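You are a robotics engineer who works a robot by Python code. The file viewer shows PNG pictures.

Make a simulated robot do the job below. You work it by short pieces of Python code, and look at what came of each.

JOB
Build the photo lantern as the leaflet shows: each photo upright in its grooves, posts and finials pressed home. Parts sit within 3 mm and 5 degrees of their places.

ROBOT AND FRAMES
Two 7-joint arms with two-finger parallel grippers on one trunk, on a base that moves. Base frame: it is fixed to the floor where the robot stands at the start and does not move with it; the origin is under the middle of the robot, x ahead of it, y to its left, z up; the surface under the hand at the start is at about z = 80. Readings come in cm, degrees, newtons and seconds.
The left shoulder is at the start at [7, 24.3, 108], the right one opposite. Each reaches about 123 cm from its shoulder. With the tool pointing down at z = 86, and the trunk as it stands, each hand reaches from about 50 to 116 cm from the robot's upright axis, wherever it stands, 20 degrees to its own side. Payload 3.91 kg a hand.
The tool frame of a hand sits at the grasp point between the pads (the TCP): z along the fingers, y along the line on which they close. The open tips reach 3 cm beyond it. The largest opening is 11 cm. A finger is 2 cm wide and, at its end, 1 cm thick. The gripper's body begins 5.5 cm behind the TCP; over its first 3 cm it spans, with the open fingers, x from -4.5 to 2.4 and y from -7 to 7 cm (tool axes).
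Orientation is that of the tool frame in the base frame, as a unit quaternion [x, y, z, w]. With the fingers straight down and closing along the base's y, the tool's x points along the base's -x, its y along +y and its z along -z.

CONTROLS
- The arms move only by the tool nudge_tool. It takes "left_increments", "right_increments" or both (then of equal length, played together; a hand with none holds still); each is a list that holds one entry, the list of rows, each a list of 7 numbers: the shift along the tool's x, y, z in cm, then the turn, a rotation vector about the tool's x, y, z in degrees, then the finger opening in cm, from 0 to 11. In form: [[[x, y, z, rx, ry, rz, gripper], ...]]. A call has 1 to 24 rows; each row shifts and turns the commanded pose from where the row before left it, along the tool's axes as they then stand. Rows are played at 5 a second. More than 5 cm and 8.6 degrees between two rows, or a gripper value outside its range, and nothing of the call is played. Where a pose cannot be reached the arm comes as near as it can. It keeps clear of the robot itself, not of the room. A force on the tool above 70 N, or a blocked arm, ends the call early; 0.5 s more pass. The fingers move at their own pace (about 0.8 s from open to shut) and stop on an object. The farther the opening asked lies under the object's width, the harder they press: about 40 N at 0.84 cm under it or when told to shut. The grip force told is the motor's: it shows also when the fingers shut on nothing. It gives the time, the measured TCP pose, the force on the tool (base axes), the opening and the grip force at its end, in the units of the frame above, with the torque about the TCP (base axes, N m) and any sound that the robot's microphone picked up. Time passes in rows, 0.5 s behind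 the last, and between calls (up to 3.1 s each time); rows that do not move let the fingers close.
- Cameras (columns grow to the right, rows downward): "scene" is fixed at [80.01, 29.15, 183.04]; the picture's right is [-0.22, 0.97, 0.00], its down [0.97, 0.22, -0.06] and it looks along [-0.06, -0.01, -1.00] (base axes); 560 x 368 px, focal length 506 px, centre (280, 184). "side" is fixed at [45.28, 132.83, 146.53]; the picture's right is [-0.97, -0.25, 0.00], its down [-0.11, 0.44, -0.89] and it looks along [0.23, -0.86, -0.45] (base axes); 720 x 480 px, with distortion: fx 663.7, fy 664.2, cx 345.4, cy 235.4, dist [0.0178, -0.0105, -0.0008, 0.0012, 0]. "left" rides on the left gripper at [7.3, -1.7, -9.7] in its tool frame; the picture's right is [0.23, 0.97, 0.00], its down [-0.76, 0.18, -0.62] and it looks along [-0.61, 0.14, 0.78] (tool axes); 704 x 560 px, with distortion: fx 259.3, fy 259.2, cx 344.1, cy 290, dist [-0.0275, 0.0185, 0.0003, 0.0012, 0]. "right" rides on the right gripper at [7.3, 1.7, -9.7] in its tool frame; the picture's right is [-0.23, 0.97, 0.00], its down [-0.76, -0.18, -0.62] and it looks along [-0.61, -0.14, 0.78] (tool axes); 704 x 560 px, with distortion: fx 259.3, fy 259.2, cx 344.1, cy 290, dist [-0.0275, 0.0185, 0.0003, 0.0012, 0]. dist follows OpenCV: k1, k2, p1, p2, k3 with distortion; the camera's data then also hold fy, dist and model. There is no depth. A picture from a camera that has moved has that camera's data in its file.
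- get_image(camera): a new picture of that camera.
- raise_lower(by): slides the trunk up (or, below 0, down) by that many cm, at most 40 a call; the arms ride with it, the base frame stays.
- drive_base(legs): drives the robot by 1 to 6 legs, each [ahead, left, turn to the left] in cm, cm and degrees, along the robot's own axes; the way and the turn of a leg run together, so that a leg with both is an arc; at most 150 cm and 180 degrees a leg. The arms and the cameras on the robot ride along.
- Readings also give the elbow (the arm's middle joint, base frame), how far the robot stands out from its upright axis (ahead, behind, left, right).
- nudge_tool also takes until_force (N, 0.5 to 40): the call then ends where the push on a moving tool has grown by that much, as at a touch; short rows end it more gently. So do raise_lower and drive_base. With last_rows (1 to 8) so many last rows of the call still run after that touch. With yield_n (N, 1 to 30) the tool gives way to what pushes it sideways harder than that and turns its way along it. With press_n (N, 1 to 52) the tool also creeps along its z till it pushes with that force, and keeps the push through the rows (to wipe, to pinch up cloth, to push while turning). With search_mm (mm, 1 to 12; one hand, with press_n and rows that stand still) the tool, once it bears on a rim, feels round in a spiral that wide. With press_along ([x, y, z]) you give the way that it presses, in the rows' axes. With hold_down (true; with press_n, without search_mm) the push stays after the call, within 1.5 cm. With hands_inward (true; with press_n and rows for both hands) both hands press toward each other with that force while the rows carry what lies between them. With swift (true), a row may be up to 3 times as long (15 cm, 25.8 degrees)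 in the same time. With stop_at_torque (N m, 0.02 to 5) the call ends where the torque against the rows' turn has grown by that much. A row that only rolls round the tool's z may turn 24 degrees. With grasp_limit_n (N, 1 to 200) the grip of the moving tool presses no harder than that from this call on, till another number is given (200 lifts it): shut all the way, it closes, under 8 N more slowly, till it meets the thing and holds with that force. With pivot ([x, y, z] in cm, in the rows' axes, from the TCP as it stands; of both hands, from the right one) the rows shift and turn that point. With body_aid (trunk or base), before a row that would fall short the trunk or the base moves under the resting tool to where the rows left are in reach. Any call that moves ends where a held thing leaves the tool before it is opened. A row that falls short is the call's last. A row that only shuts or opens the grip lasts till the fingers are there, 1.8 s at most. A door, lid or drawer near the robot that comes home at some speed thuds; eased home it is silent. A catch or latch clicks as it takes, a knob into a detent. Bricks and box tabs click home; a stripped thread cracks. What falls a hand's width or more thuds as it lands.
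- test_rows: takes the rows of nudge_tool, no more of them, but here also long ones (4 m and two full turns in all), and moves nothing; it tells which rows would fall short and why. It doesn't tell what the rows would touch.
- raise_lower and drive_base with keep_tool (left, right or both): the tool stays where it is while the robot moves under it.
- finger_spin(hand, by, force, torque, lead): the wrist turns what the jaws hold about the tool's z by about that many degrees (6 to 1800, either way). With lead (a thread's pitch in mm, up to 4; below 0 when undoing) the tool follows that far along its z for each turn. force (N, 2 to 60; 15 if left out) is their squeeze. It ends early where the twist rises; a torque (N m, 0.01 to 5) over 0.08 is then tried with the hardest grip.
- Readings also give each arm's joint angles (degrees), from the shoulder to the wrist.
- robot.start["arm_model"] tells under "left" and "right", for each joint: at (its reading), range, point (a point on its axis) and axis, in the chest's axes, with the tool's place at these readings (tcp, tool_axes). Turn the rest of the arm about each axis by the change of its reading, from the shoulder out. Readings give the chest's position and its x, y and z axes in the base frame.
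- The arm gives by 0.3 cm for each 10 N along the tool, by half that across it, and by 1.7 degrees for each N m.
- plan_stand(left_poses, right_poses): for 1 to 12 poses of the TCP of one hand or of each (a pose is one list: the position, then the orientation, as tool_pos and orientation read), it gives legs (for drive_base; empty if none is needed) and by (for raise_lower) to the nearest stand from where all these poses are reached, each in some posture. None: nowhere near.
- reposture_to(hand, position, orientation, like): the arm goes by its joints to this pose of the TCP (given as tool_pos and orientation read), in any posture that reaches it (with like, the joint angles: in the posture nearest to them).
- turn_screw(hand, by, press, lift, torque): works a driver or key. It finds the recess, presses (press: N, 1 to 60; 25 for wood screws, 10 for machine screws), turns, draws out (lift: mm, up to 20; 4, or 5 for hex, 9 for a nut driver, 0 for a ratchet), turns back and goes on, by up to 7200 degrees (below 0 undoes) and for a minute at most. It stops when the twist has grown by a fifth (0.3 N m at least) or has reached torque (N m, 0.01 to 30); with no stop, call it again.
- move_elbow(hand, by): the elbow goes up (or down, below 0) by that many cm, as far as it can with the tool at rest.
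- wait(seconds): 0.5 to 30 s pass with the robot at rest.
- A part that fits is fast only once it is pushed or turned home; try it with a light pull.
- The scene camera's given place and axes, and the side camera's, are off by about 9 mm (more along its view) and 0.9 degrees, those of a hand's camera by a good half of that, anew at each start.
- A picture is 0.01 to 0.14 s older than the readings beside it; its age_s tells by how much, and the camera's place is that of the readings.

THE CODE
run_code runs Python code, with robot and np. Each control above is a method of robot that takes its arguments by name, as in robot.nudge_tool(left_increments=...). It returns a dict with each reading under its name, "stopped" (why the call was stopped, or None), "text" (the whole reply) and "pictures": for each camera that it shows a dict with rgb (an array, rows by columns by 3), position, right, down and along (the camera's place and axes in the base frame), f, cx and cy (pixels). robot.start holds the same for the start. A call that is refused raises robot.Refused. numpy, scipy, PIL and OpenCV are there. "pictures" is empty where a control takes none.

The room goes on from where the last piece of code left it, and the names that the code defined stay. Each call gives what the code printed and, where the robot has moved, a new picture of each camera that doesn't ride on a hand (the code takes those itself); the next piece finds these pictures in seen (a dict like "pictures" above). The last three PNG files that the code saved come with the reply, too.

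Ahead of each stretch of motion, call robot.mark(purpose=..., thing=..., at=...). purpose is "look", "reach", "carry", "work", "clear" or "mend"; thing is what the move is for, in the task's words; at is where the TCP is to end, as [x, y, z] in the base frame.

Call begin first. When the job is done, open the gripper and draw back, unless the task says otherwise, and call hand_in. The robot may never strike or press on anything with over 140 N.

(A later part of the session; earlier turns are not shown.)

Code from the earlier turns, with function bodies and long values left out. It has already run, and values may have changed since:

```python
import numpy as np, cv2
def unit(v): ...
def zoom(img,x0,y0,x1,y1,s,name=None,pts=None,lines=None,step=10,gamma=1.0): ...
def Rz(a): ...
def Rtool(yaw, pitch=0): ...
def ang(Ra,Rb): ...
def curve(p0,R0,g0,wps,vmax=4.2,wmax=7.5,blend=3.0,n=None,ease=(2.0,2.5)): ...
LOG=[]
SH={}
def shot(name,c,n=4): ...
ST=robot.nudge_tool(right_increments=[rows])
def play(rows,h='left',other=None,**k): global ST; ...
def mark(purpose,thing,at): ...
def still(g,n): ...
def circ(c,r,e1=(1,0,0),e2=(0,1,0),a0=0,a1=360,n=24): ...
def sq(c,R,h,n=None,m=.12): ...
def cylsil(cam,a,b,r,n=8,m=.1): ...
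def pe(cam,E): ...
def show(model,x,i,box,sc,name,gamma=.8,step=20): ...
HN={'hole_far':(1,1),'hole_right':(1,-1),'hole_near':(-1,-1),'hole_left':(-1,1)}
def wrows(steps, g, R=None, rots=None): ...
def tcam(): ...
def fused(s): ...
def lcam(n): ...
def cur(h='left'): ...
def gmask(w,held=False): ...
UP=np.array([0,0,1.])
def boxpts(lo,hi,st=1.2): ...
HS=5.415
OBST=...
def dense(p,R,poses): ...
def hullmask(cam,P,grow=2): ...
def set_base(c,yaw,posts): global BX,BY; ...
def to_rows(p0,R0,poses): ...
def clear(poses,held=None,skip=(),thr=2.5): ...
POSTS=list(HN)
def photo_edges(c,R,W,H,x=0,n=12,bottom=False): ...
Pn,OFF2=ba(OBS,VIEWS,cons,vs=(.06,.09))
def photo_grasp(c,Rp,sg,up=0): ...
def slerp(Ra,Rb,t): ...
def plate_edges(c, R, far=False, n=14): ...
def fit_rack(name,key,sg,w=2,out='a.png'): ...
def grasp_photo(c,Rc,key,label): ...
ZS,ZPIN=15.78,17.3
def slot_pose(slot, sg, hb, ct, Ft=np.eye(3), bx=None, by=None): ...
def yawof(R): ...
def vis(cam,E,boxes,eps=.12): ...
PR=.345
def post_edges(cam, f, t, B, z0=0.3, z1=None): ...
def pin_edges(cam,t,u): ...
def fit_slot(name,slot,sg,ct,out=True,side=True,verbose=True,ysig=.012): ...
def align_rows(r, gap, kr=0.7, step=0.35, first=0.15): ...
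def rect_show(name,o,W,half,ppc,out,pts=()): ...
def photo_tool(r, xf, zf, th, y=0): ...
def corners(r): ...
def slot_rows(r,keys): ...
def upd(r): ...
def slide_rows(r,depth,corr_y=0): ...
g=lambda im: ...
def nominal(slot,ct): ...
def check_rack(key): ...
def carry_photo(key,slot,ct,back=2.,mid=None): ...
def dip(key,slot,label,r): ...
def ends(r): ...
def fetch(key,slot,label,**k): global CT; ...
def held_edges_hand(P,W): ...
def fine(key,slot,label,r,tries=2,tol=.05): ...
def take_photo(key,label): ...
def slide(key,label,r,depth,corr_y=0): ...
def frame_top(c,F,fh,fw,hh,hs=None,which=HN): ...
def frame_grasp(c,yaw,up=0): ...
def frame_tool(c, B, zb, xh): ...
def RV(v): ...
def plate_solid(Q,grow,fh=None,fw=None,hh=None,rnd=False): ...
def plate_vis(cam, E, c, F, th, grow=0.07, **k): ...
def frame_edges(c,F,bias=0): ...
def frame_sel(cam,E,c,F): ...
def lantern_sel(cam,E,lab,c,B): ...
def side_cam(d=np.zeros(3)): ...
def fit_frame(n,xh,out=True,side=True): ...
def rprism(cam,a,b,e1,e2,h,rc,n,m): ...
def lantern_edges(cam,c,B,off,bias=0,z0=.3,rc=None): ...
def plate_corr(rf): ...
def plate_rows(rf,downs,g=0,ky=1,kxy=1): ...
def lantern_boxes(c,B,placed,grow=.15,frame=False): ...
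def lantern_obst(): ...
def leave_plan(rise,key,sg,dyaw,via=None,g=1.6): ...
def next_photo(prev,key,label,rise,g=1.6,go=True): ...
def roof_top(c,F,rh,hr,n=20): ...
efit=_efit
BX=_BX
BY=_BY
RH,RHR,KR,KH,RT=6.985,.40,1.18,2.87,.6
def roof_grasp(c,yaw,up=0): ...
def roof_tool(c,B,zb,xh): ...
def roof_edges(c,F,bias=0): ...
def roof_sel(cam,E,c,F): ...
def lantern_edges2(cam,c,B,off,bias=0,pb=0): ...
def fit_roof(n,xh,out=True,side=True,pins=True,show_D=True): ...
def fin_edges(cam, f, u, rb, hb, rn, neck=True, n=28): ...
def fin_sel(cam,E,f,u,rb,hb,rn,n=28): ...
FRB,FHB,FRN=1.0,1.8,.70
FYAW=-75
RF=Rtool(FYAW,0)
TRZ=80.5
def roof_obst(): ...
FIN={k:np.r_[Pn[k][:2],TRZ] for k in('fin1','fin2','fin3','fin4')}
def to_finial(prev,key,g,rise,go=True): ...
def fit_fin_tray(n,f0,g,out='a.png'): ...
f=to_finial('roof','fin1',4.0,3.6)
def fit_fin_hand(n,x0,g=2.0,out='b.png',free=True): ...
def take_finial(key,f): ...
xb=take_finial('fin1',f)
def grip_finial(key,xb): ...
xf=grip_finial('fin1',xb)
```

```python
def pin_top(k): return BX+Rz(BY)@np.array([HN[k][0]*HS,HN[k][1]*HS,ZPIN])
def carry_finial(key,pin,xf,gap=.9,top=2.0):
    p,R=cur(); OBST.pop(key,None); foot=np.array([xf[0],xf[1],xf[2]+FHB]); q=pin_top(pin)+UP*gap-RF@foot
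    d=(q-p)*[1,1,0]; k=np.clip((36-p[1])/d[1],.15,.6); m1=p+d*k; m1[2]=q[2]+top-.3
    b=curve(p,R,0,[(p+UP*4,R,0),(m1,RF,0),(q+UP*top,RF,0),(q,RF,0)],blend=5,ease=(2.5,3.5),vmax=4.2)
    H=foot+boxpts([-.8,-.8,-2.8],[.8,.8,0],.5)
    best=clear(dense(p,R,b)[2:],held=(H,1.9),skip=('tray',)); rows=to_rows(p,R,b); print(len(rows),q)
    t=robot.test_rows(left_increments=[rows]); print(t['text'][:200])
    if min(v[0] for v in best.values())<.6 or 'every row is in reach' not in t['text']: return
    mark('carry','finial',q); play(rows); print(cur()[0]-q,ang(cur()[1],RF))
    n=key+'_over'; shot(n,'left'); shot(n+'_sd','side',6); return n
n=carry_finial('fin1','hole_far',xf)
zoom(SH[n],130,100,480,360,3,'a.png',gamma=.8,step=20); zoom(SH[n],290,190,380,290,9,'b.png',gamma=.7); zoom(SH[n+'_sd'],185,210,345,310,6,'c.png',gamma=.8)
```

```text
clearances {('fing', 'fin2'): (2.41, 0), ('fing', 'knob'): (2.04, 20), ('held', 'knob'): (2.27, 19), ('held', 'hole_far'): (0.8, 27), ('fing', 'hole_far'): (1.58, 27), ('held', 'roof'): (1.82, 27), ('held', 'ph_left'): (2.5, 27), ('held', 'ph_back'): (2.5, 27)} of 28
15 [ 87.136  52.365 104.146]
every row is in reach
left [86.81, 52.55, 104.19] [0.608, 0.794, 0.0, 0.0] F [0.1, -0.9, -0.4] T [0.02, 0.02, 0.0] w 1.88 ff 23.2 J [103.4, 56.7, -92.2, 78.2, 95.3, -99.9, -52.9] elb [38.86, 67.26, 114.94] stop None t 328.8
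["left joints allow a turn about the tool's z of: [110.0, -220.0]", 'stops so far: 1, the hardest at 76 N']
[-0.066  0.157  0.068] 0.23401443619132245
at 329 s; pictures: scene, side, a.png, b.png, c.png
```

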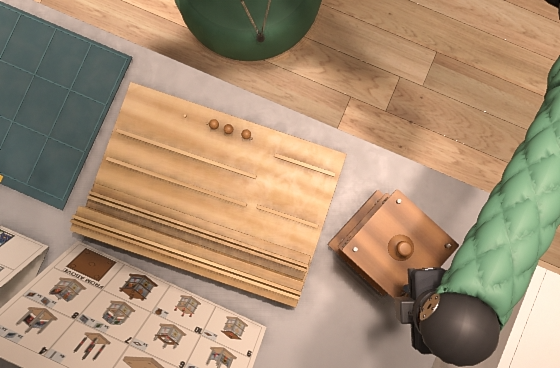

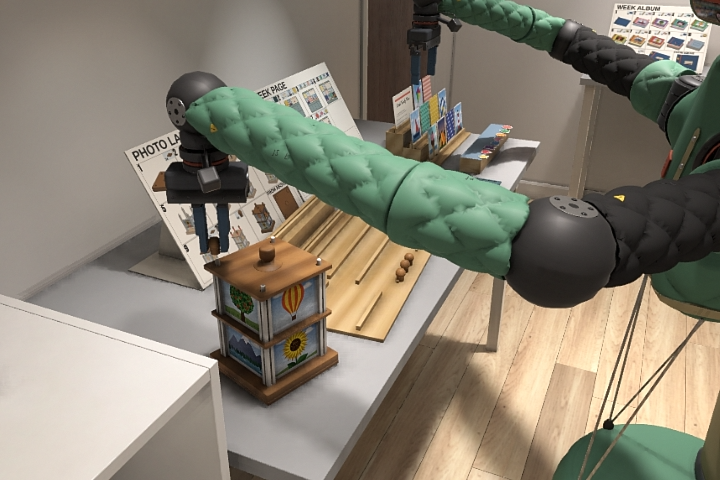

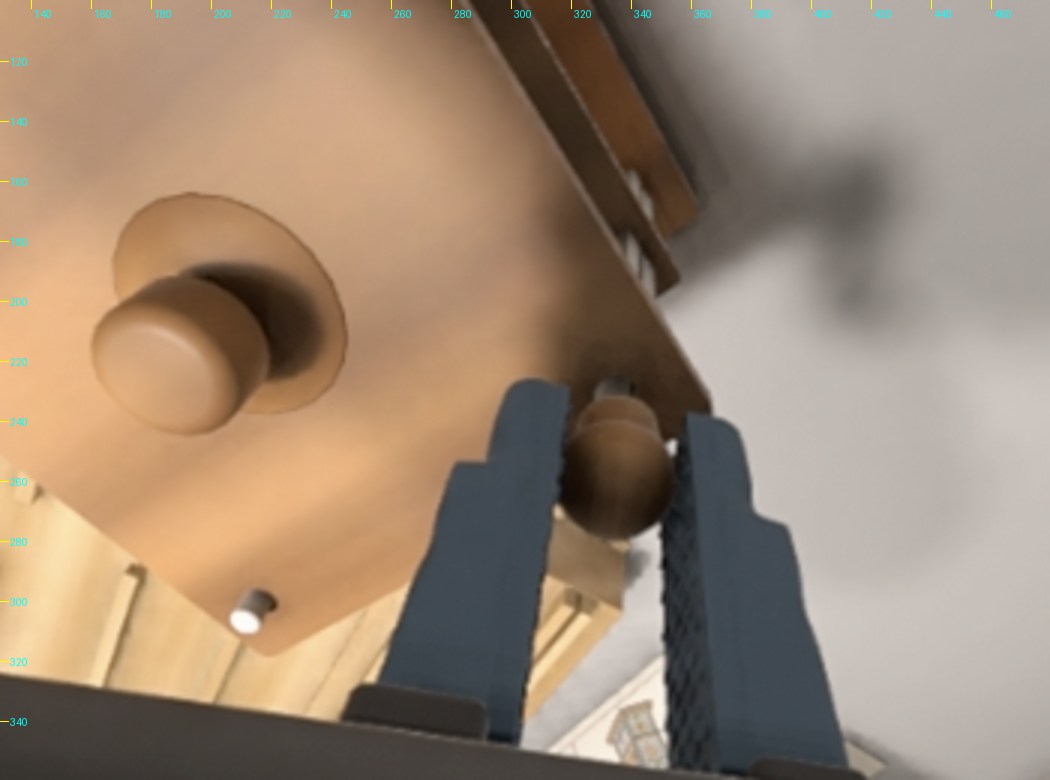

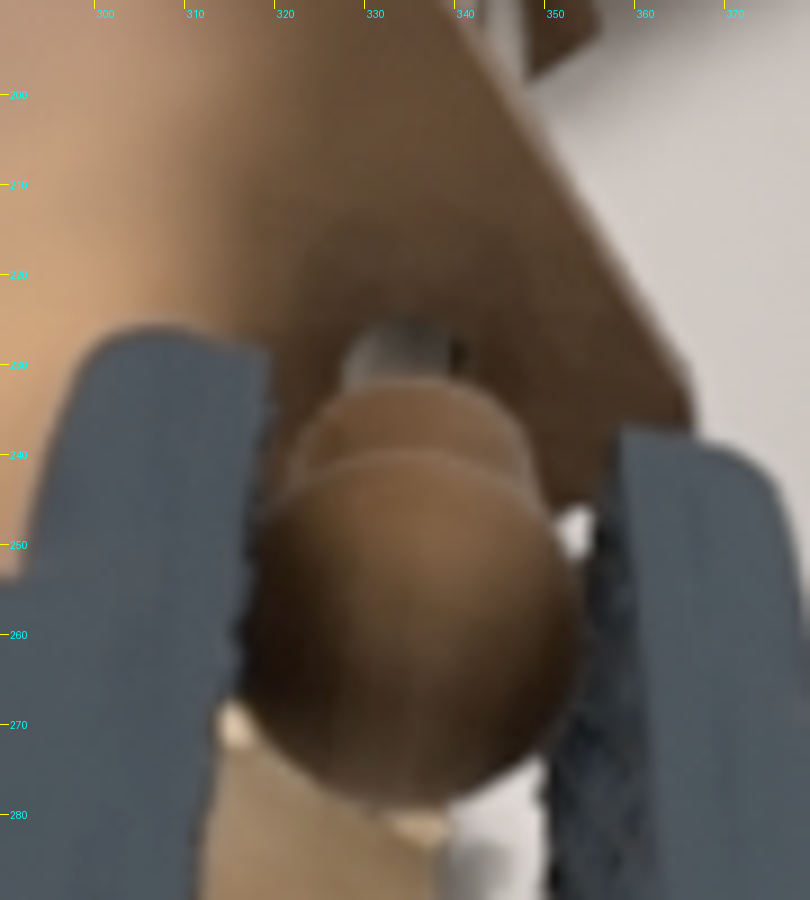

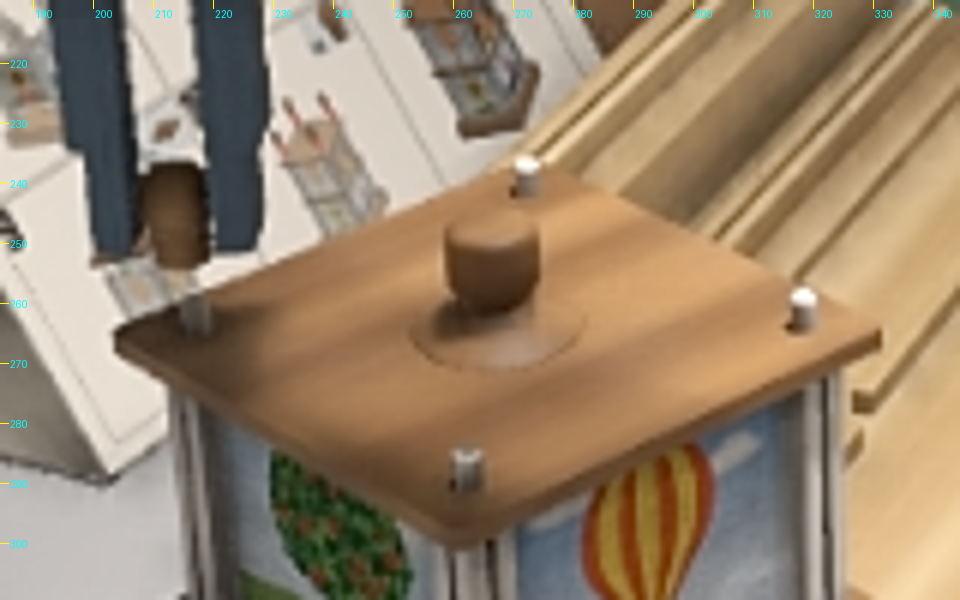

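```python
FDONE=[]; PUP=ZPIN-ZS-RT
def sph_vis(cam,E,sph,mg):
    d=E[:,:3]-cam.pos; L=np.linalg.norm(d,axis=1); d=d/L[:,None]; ok=np.ones(len(E),bool)
    for c,r in sph:
        v=c-cam.pos; t=d@v; ok&=~((np.linalg.norm(np.cross(d,v),axis=1)<r+mg)&(t<L+.3))
    return ok
def disc_vis(cam,E,f,u,r,h,mg):
    ok=np.ones(len(E),bool); d=E[:,:3]-cam.pos
    for z in np.linspace(0,h,7):
        t=((f+u*z-cam.pos)@u)/(d@u); ok&=~((t<1)&(np.linalg.norm(cam.pos+d*t[:,None]-f-u*z,axis=1)<r+mg))
    return ok
def top_edges(cam,c,B,po):
    u=B[:,2]; T=sq(c,B,RH,30,.06); Bt=T.copy(); Bt[:,:3]-=u*RT; E=[T,Bt]; lab=['top']*len(T)+['bot']*len(T)
    v=unit(np.cross(np.cross(u,cam.pos-c),u)); e=circ(c+u*.02,2.2,v,np.cross(u,v),-85,85,14); E.append(e); lab+=['skirt']*len(e)
    for k,(a,b) in HN.items():
        f=c+B@np.array([a*HS+po[0],b*HS+po[1],0]); v=unit(np.cross(np.cross(u,f-cam.pos),u)); w=np.cross(u,v)
        e=np.vstack([circ(f+u*(PUP-.07),PR-.01,v,w,-75,75,9)]+cylsil(cam,f+u*.2,f+u*(PUP-.1),PR,4,.05)); E.append(e); lab+=[k]*len(e)
        e=circ(c+B@np.array([a*HS,b*HS,0]),RHR,-v,w,-60,60,7); E.append(e); lab+=[k+'rim']*len(e)
    return np.vstack(E),np.array(lab)
def fit_fin(n,pin,xf,out=True,side=True,verbose=True):
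    p,R=fused(SH[n]); cam=lcam(n); sd=SH.get(n+'_sd') if side else None
    x0=np.r_[BX[:2],82.18+ZS+RT,BY,0,0,0,0,xf[:3],0,0,xf[5],0,0,0]; sig=np.r_[.4,.4,.1,1.,.2,.2,.035,.035,.15,.05,.07,2.5,2.5,.02,.3,.3,.3]
    def geo(x):
        u=R@RV([x[11],x[12],0])@np.array([0,0,-1.]); return x[:3],RV([x[4],x[5],0])@Rz(x[3]),p+R@x[8:11]-u*FHB,u
    x=x0.copy(); x[11:13]=xf[3:5]
    for it,rg in enumerate(((5,3,2),(2,1.5),(1.5,1.2,1))):
        c,B,f,u=geo(x); S={}
        for key,cm,mg in(('h',cam,.07),('s',side_cam(x[14:17]),.16)):
            E,lab=top_edges(cm,c,B,x[6:8]); ok=((E[:,:3]-cm.pos)@cm.R[:,2])>2
            Q=(E[:,:3]-c)@B; nrm=np.where(np.abs(Q[:,:2])>RH-.01,np.sign(Q[:,:2]),0); face=(nrm*((cm.pos-E[:,:3])@B)[:,:2]).sum(1)>0
            i=lab=='top'; j=lab=='bot'; uu,nn=pe(cm,E); sep=np.abs(((uu[i]-uu[j])*nn[i]).sum(1))
            ok[i]&=~face[i]|(sep>2.2); ok[j]&=face[j]&(sep>1)
            fins=[(f,u)]+[(c+B@np.array([HN[k][0]*HS,HN[k][1]*HS,0]),B[:,2]) for k in FDONE]
            for ff,uu in fins: ok&=sph_vis(cm,E,[(ff+uu*FHB,FRB)],mg)&disc_vis(cm,E,ff,uu,FRN,1.1,mg)
            ok&=disc_vis(cm,E,c+B[:,2]*.6,B[:,2],KR,KH-.6,mg)
            for k,(a,b) in HN.items():
                i=(lab=='top'); ok[i]&=disc_vis(cm,E[i],c+B@np.array([a*HS,b*HS,0]),B[:,2],PR,PUP,mg)
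                if k in FDONE: ok&=~np.char.startswith(lab,k)
                ok&=lab!=k+'rim'
            Ef=fin_edges(cm,f,u,x[13],FHB,FRN); s2=fin_sel(cm,Ef,f,u,FRB,FHB,FRN)
            s2[:28]&=np.abs((Ef[:28,:3]-p)@R[:,1])<.8
            S[key]=(ok,s2)
        smk=[hullmask(side_cam(x[14:17]),p+P@R.T,1) for P in(boxpts([-1,.95,-6],[1,2.0,3],.5),boxpts([-1,-2,-6],[1,-.95,3],.5),boxpts([-1,-2.5,-6],[1,2.5,0],1),boxpts([-4.5,-7,-12],[2.6,7,-5.3],3))]
        def m(x):
            c,B,f,u=geo(x); M=[(SH[n],cam,top_edges(cam,c,B,x[6:8])[0][S['h'][0]],gmask(1.9)),(SH[n],cam,fin_edges(cam,f,u,x[13],FHB,FRN)[S['h'][1]],gmask(1.9))]
            if sd is not None:
                cm=side_cam(x[14:17]); M+=[(sd,cm,top_edges(cm,c,B,x[6:8])[0][S['s'][0]],smk),(sd,cm,fin_edges(cm,f,u,x[13],FHB,FRN)[S['s'][1]],smk)]
            return M
        x=efit(m,x,np.full(len(x),50.),rngs=rg,prior=lambda x:(x-x0)/sig,verbose=it==2 and verbose)
    c,B,f,u=geo(x); t=c+B@np.array([HN[pin][0]*HS+x[6],HN[pin][1]*HS+x[7],PUP]); D=R.T@(t-f); lean=np.degrees(R.T@np.cross(u,B[:,2]))
    print('side',side,'pin - socket (tool)',D,'turn to upright',lean)
    if out:
        show(m,x,0,(100,20,560,360),2.3,'a.png'); show(m,x,0,(295,195,375,290),9,'b.png',step=10)
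        if sd is not None: q=side_cam().proj(t); show(m,x,2,(int(q[0])-25,int(q[1])-30,int(q[0])+25,int(q[1])+20),14,'c.png',step=10)
    return dict(x=x,D=D,lean=lean,p=p,R=R,f=f,u=u,t=t,B=B,xf=x[8:14])
fit_fin(n,'hole_far',xf,out=False,side=False,verbose=False); rq=fit_fin(n,'hole_far',xf)
```

```text
side False pin - socket (tool) [-0.325 -0.148  1.118] turn to upright [ 1.196  0.732 -0.   ]
fit [(153, 0.11), (22, 0.15), (243, 0.12), (23, 0.27)] x [ 79.72   50.211  98.443 -29.891  -0.044   0.04   -0.054  -0.059   0.079  -0.006   1.793  -0.631  -0.16    0.962  -0.141   0.114  -0.032] sd [0.005 0.003 0.008 0.027 0.052 0.041 0.004 0.005 0.023 0.013 0.03  0.563 0.619 0.009 0.037 0.08  0.047]
side True pin - socket (tool) [-0.396 -0.126  1.265] turn to upright [0.584 0.103 0.   ]
at 329 s; pictures: a.png, b.png, c.png
```

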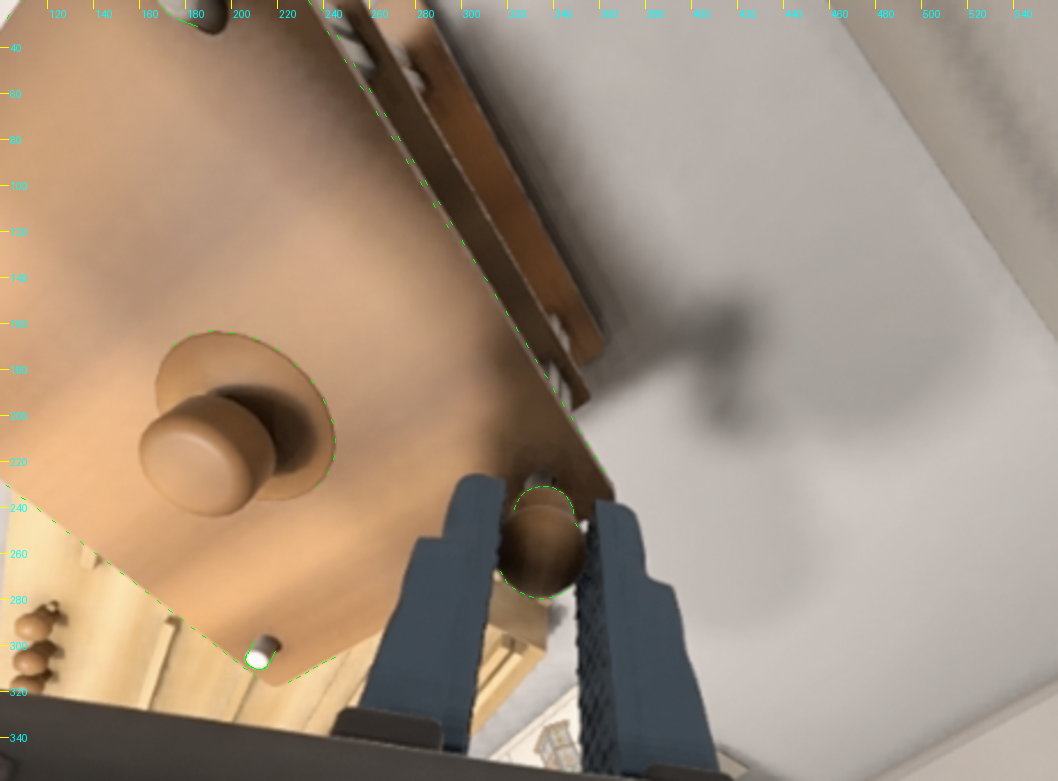

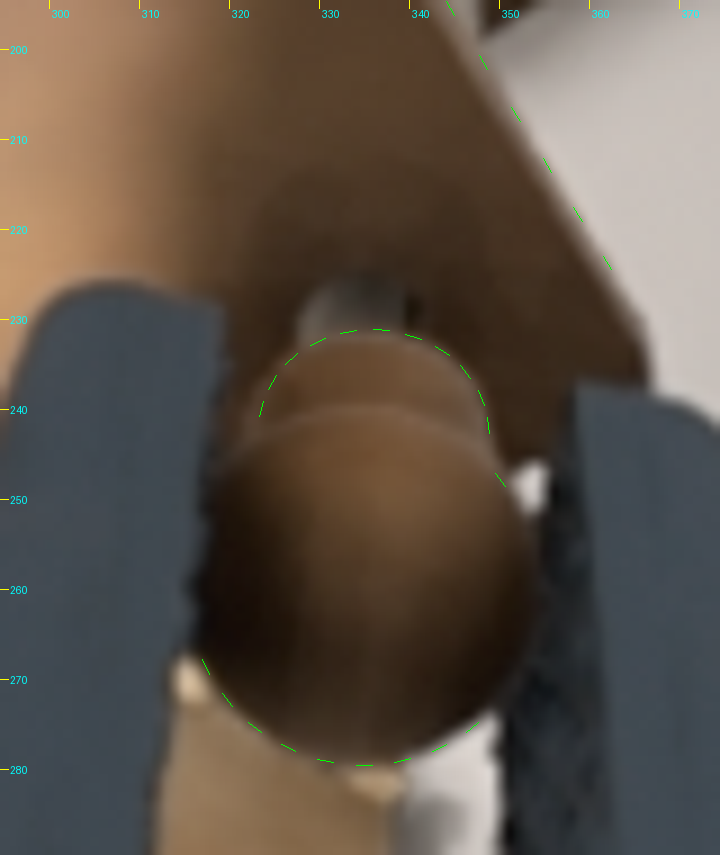

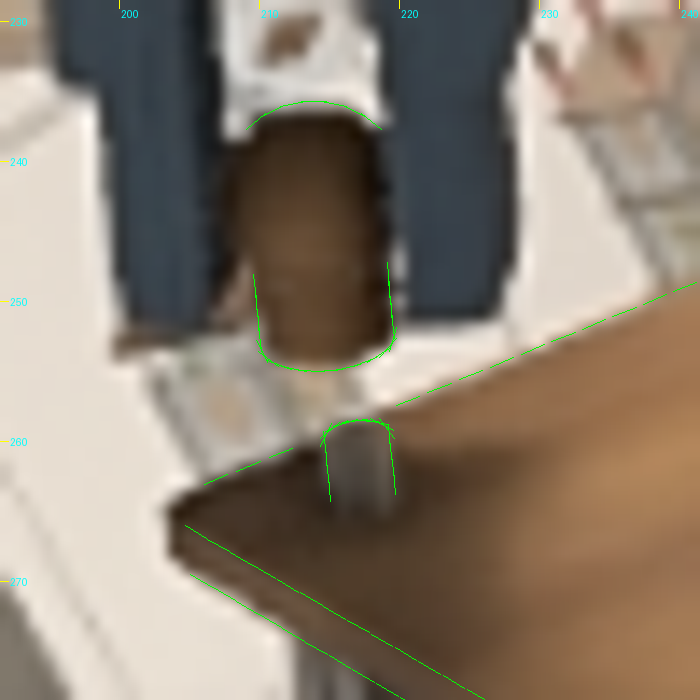

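```python
FHB=1.75
def fin_step(rq,gap,k=1):
    D=rq['D']; R=rq['R']; w=R@D; lat=w*[1,1,0]*k; dz=max(-w[2]-gap,.04)
    st=[lat*.7-UP*dz*.35,lat*.3-UP*dz*.35,-UP*dz*.3] if dz>.3 else [lat/2-UP*dz/2]*2
    mark('carry','finial',rq['p']+lat-UP*dz); play(wrows(st,0,R),until_force=4)
def fin_look(key,pin,xf,**k):
    n=f'{key}_l{len(LOG)}'; shot(n,'left'); shot(n+'_sd','side',6); rq=fit_fin(n,pin,xf,**k); rq['n']=n; return rq
xf2=rq['xf'].copy(); xf2[2]=1.88; xf2[0]=.05
rq=fit_fin(n,'hole_far',xf2,out=False)
fin_step(rq,.32); rq=fin_look('fin1','hole_far',rq['xf'])
```

```text
fit [(153, 0.11), (22, 0.23), (243, 0.12), (22, 0.18)] x [ 79.721  50.211  98.446 -29.895  -0.032   0.038  -0.055  -0.059   0.079  -0.008   1.796   0.412   1.133   0.962  -0.137   0.107  -0.033] sd [0.005 0.003 0.008 0.027 0.052 0.041 0.004 0.005 0.022 0.012 0.027 0.619 0.665 0.008 0.037 0.08  0.047]
side True pin - socket (tool) [-0.435 -0.091  1.31 ] turn to upright [-0.464 -1.179  0.001]
left [87.06, 52.15, 103.26] [0.608, 0.794, -0.001, -0.001] F [0.5, 0.1, 0.2] T [0.01, -0.03, 0.02] w 1.88 ff 22.3 J [102.6, 56.8, -92.1, 78.8, 95.1, -99.3, -52.5] elb [38.87, 67.58, 114.18] stop None t 329.8
["left joints allow a turn about the tool's z of: [110.0, -220.0]", 'stops so far: 1, the hardest at 76 N']
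fit [(135, 0.11), (22, 0.11), (237, 0.13), (25, 0.2)] x [ 79.851  50.33   98.519 -29.908  -0.009   0.034  -0.054  -0.064   0.1    -0.026   1.732  -0.38    1.7     0.949   0.009   0.182   0.011] sd [0.005 0.003 0.007 0.035 0.05  0.044 0.005 0.006 0.022 0.012 0.029 0.55  0.613 0.008 0.037 0.082 0.048]
side True pin - socket (tool) [-0.072  0.056  0.389] turn to upright [ 0.234 -1.722  0.004]
at 330 s; pictures: scene, side, a.png, b.png, c.png
```

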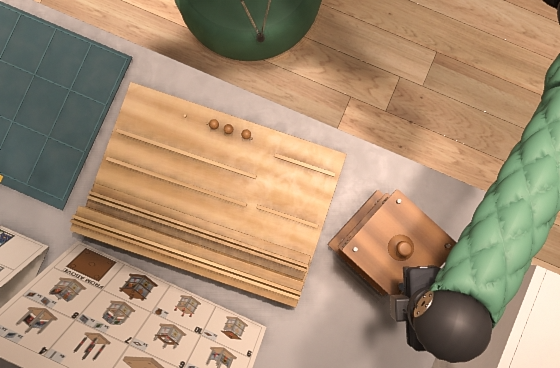

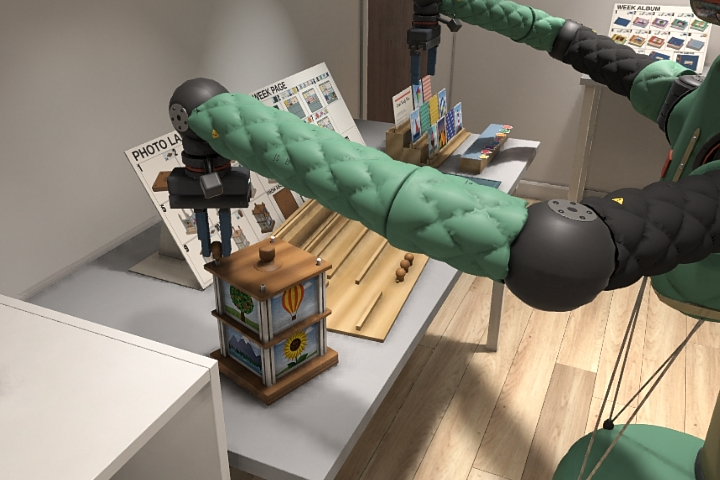

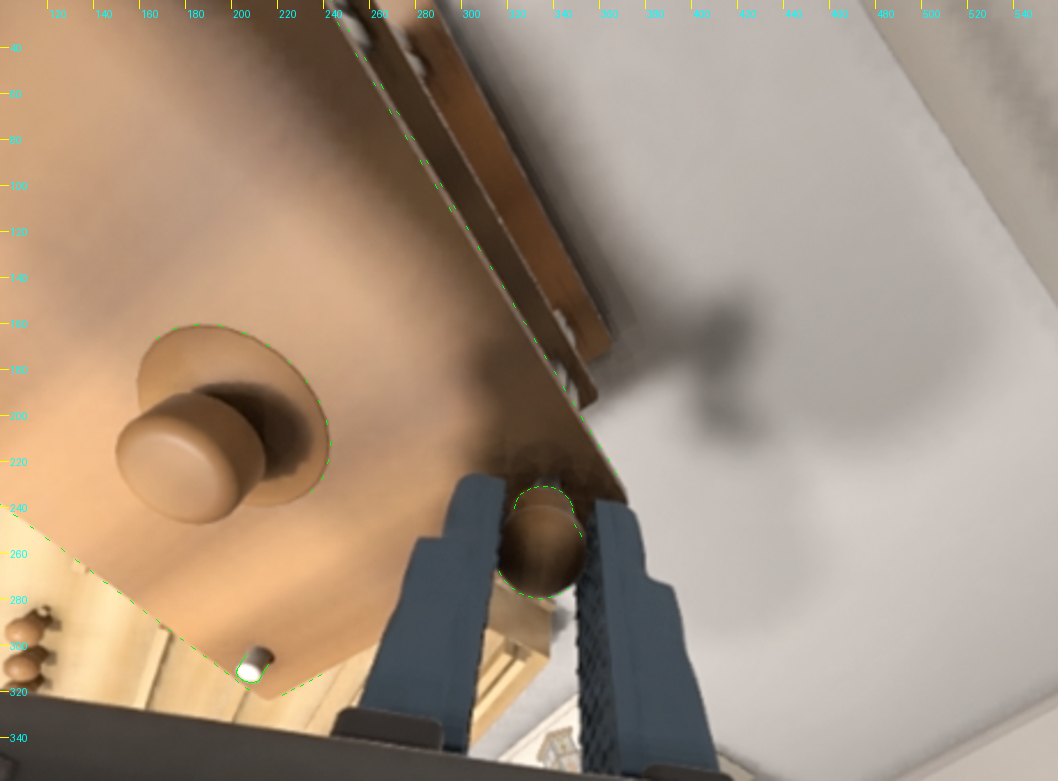

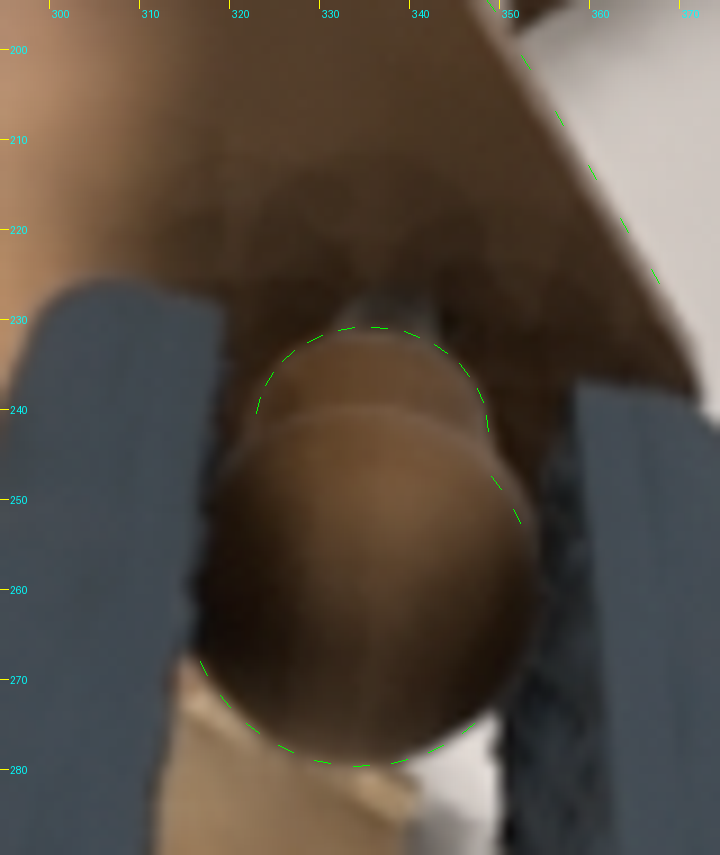

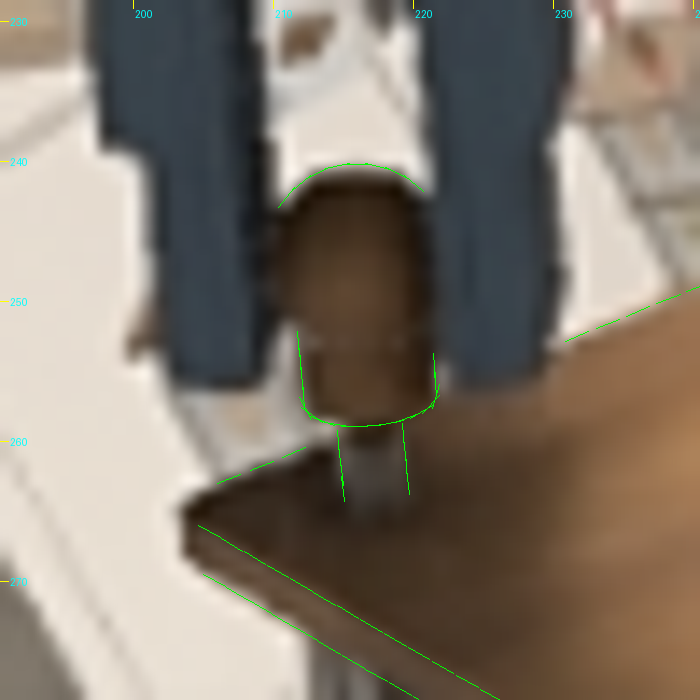

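```python
def fin_press(rq,lat,force=6):
    R=rq['R']; w=R@np.array([lat[0],lat[1],0])*[1,1,0]; tot=rq['D'][2]+PUP; k=int(np.ceil((tot+.45)/.15))
    q=rq['p']+w-UP*tot; mark('work','finial',q); play(wrows([w-UP*.08]+[-UP*.15]*k,0,R),until_force=force); print('end - planned',cur()[0]-q)
fin_press(rq,[-.035,.045])
rq2=fin_look('fin1','hole_far',rq['xf'])
```

```text
left [87.06, 52.11, 102.85] [0.608, 0.794, 0.0, -0.001] F [-0.4, 1.6, 2.3] T [0.03, -0.03, 0.01] w 1.88 ff 23.2 J [102.2, 56.7, -92.0, 78.9, 94.8, -99.1, -52.4] elb [39.17, 67.59, 114.47] stop stopped in row 6 (left hand): the force on the tool changed by as much as was asked; the commanded pose now lies on the row's line, as far along as the tool got t 331.6
["left joints allow a turn about the tool's z of: [110.0, -220.0]", 'stops so far: 1, the hardest at 76 N', "stopped in row 6 (left hand): the force on the tool changed by as much as was asked; the commanded pose now lies on the row's line, as far along as the tool got"]
end - planned [ 0.033 -0.046  0.839]
fit [(125, 0.13), (22, 0.14), (232, 0.12), (25, 0.17)] x [ 79.887  50.308  98.496 -29.983   0.01   -0.002  -0.04   -0.047   0.046  -0.015   1.817  -0.299   2.388   0.953   0.042   0.184  -0.007] sd [0.005 0.003 0.007 0.04  0.049 0.048 0.007 0.008 0.022 0.012 0.028 0.569 0.641 0.008 0.038 0.084 0.049]
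side True pin - socket (tool) [ 0.008  0.026 -0.147] turn to upright [ 0.205 -2.45   0.004]
at 332 s; pictures: scene, side, a.png, b.png, c.png
```

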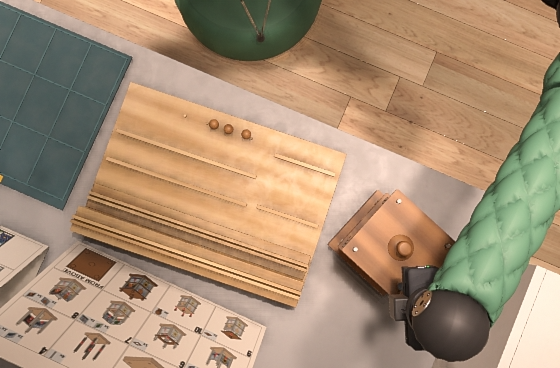

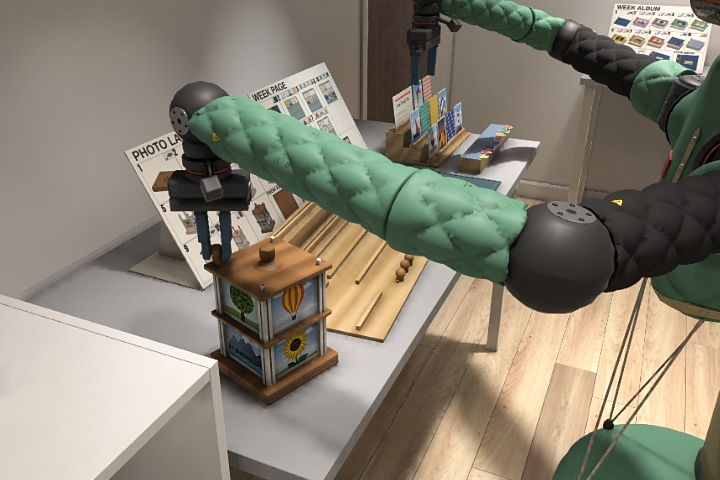

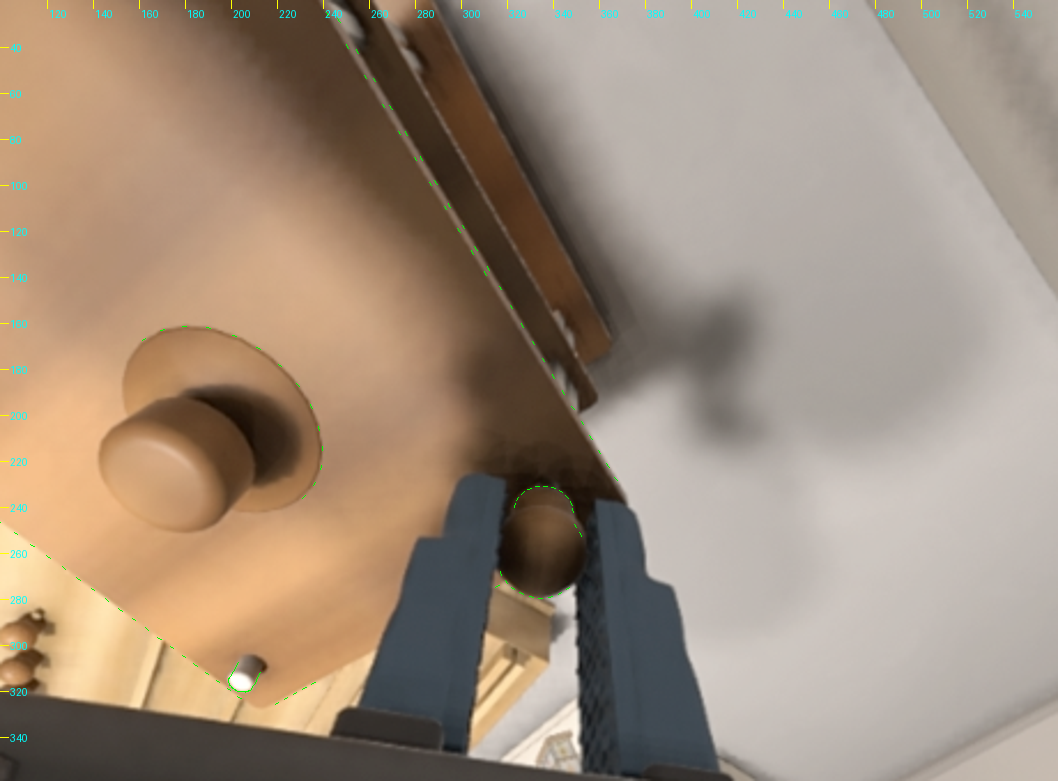

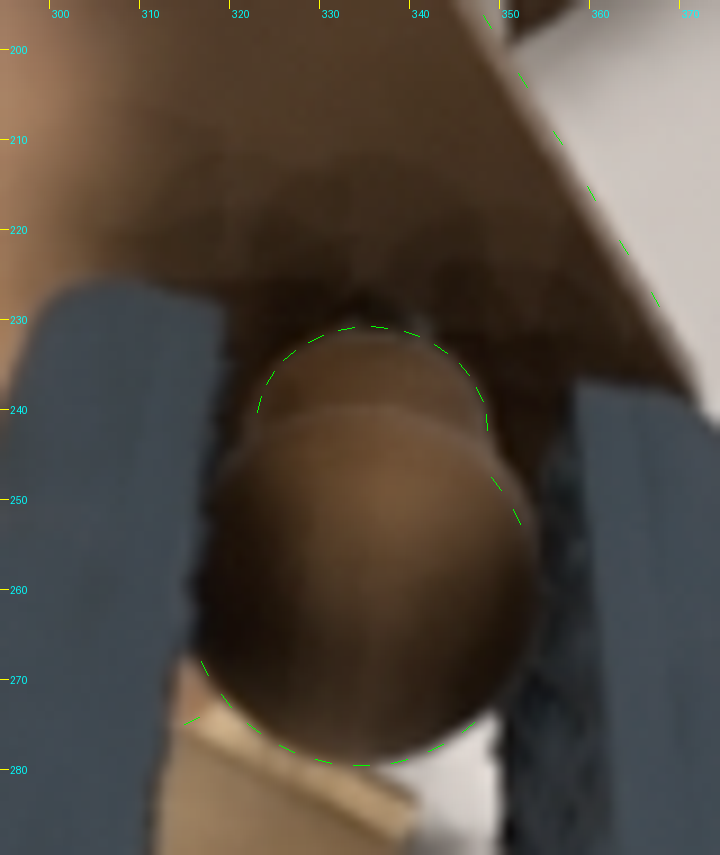

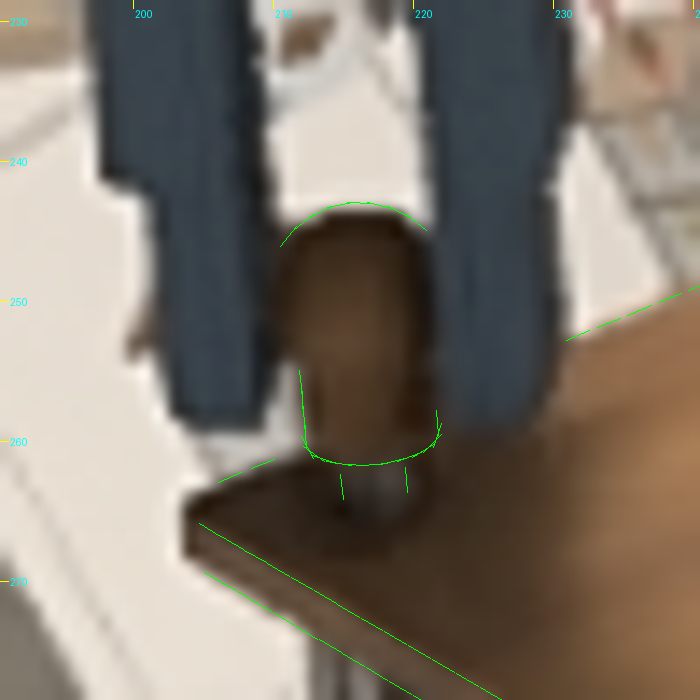

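```python
w=robot.wait(seconds=1.0); print([l for l in w['text'].split('\n') if l.startswith('left') and ('force' in l or 'torque' in l)])
print(LOG[-1]['text'])
print([ (L['left_force'] if 'left_force' in L else None) for L in LOG[-4:]], [k for k in LOG[-1].keys()])
for L in LOG:
    if 'snap' in L['text']: print([l for l in L['text'].split('\n') if 'heard' in l or 'stopped' in l or ('left_' in l and 'force' in l)])
```

```text
['left_wrist_force: [-0.3, 2.1, 1.8]', 'left_mean force: [0.16, 1.15, 2.26]', 'left_ft_torque: [0.06, -0.02, -0.02]', 'left_finger_force: 22.8']
clock: 331.6
left_tool_pos: [87.06, 52.11, 102.85]
left_orientation: [0.608, 0.794, 0.0, -0.001]
left_wrist_force: [-0.4, 1.6, 2.3]
left_ft_torque: [0.03, -0.03, 0.01]
left_grip_width: 1.88
left_finger_force: 23.2
left_joint angles: [102.2, 56.7, -92.0, 78.9, 94.8, -99.1, -52.4]
left_elbow: [39.17, 67.59, 114.47]
right_tool_pos: [70.36, -40.55, 110.06]
right_orientation: [0.094, 0.996, 0.0, 0.0]
right_wrist_force: [0.2, 0.2, 0.4]
right_ft_torque: [-0.02, -0.01, 0.0]
right_grip_width: 11.02
right_finger_force: 0.1
right_joint angles: [101.3, 64.1, -79.5, 106.9, -79.2, 107.9, -124.2]
right_elbow: [33.18, -71.45, 113.52]
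left joints allow a turn about the tool's z of: [110.0, -220.0]
trunk travel left (down, up): [-52.0, 42.0]
robot x, y, heading: [0.02, -0.09, -0.4]
stands out: [93.0, 27.0, 75.4, 80.1]
chest position: [1.02, 0.09, 107.47]
chest axes: [[1.0, 0.0, -0.009], [0.0, 1.0, -0.0002], [0.009, 0.0002, 1.0]]
stops so far: 1, the hardest at 76 N
stopped in row 6 (left hand): the force on the tool changed by as much as was asked; the commanded pose now lies on the row's line, as far along as the tool got
[None, None, None, None] ['stopped', 'text', 'clock', 'left_tool_pos', 'left_orientation', 'left_wrist_force', 'left_ft_torque', 'left_grip_width', 'left_finger_force', 'left_joint angles', 'left_elbow', 'right_tool_pos', 'right_orientation', 'right_wrist_force', 'right_ft_torque', 'right_grip_width', 'right_finger_force', 'right_joint angles', 'right_elbow', "left joints allow a turn about the tool's z of", 'trunk travel left (down, up)', 'robot x, y, heading', 'stands out', 'chest position', 'chest axes', 'stops so far', 'stopped in row 6 (left hand)']
['left_wrist_force: [0.4, 1.7, 0.2]', 'left_finger_force: 39.5', 'heard: snap', "stopped in row 11 (left hand): the force on the tool changed by as much as was asked; the commanded pose now lies on the row's line, as far along as the tool got"]
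['left_wrist_force: [0.7, 1.1, -1.3]', 'left_finger_force: 39.8', 'heard: snap', "stopped in row 13 (left hand): the force on the tool changed by as much as was asked; the commanded pose now lies on the row's line, as far along as the tool got"]
['left_wrist_force: [0.9, 0.7, 0.5]', 'left_finger_force: 39.5', 'heard: snap', "stopped in row 12 (left hand): the force on the tool changed by as much as was asked; the commanded pose now lies on the row's line, as far along as the tool got"]
['left_wrist_force: [-1.3, 0.6, 3.2]', 'left_finger_force: 39.7', 'heard: snap', "stopped in row 13 (left hand): the force on the tool changed by as much as was asked; the commanded pose now lies on the row's line, as far along as the tool got"]
at 333 s; pictures: scene, side
```

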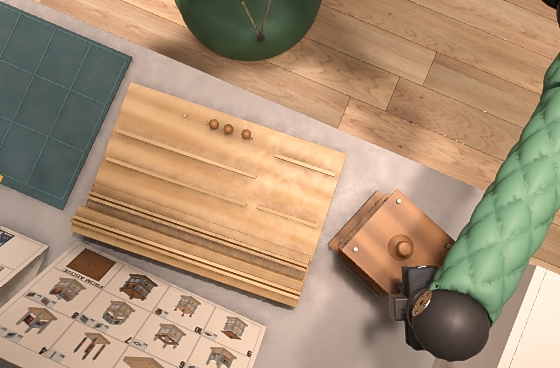

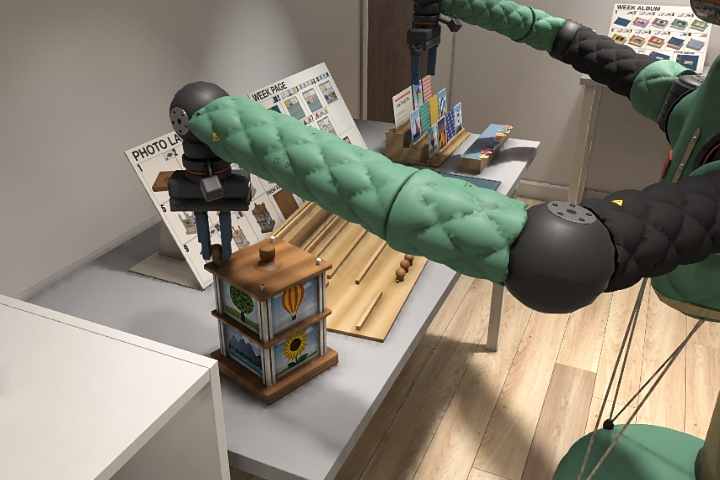

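```python
fin_press(rq2,[.045,.02],force=10)
rq3=fin_look('fin1','hole_far',rq2['xf'])
```

```text
left [87.03, 52.17, 102.15] [0.608, 0.794, 0.001, 0.0] F [-0.2, 0.2, 2.0] T [0.04, -0.04, 0.0] w 1.88 ff 23.6 J [101.5, 56.9, -91.7, 79.1, 94.5, -98.6, -52.4] elb [38.84, 67.7, 114.1] stop stopped in row 10 (left hand): the force on the tool changed by as much as was asked; the commanded pose now lies on the row's line, as far along as the tool got t 335.4
["left joints allow a turn about the tool's z of: [110.0, -220.0]", 'heard: snap', 'stops so far: 1, the hardest at 76 N', "stopped in row 10 (left hand): the force on the tool changed by as much as was asked; the commanded pose now lies on the row's line, as far along as the tool got"]
end - planned [-0.055 -0.032  0.019]
fit [(111, 0.1), (21, 0.13), (229, 0.11), (23, 0.32)] x [ 79.819  50.264  98.551 -30.356  -0.014  -0.028  -0.04   -0.038   0.017  -0.007   1.869  -0.332   2.232   0.959  -0.084   0.236   0.089] sd [0.005 0.003 0.007 0.041 0.046 0.051 0.008 0.01  0.024 0.012 0.033 0.616 0.639 0.008 0.038 0.086 0.051]
side True pin - socket (tool) [-0.053 -0.018 -1.011] turn to upright [ 0.297 -2.307  0.002]
at 335 s; pictures: scene, side, a.png, b.png, c.png
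```

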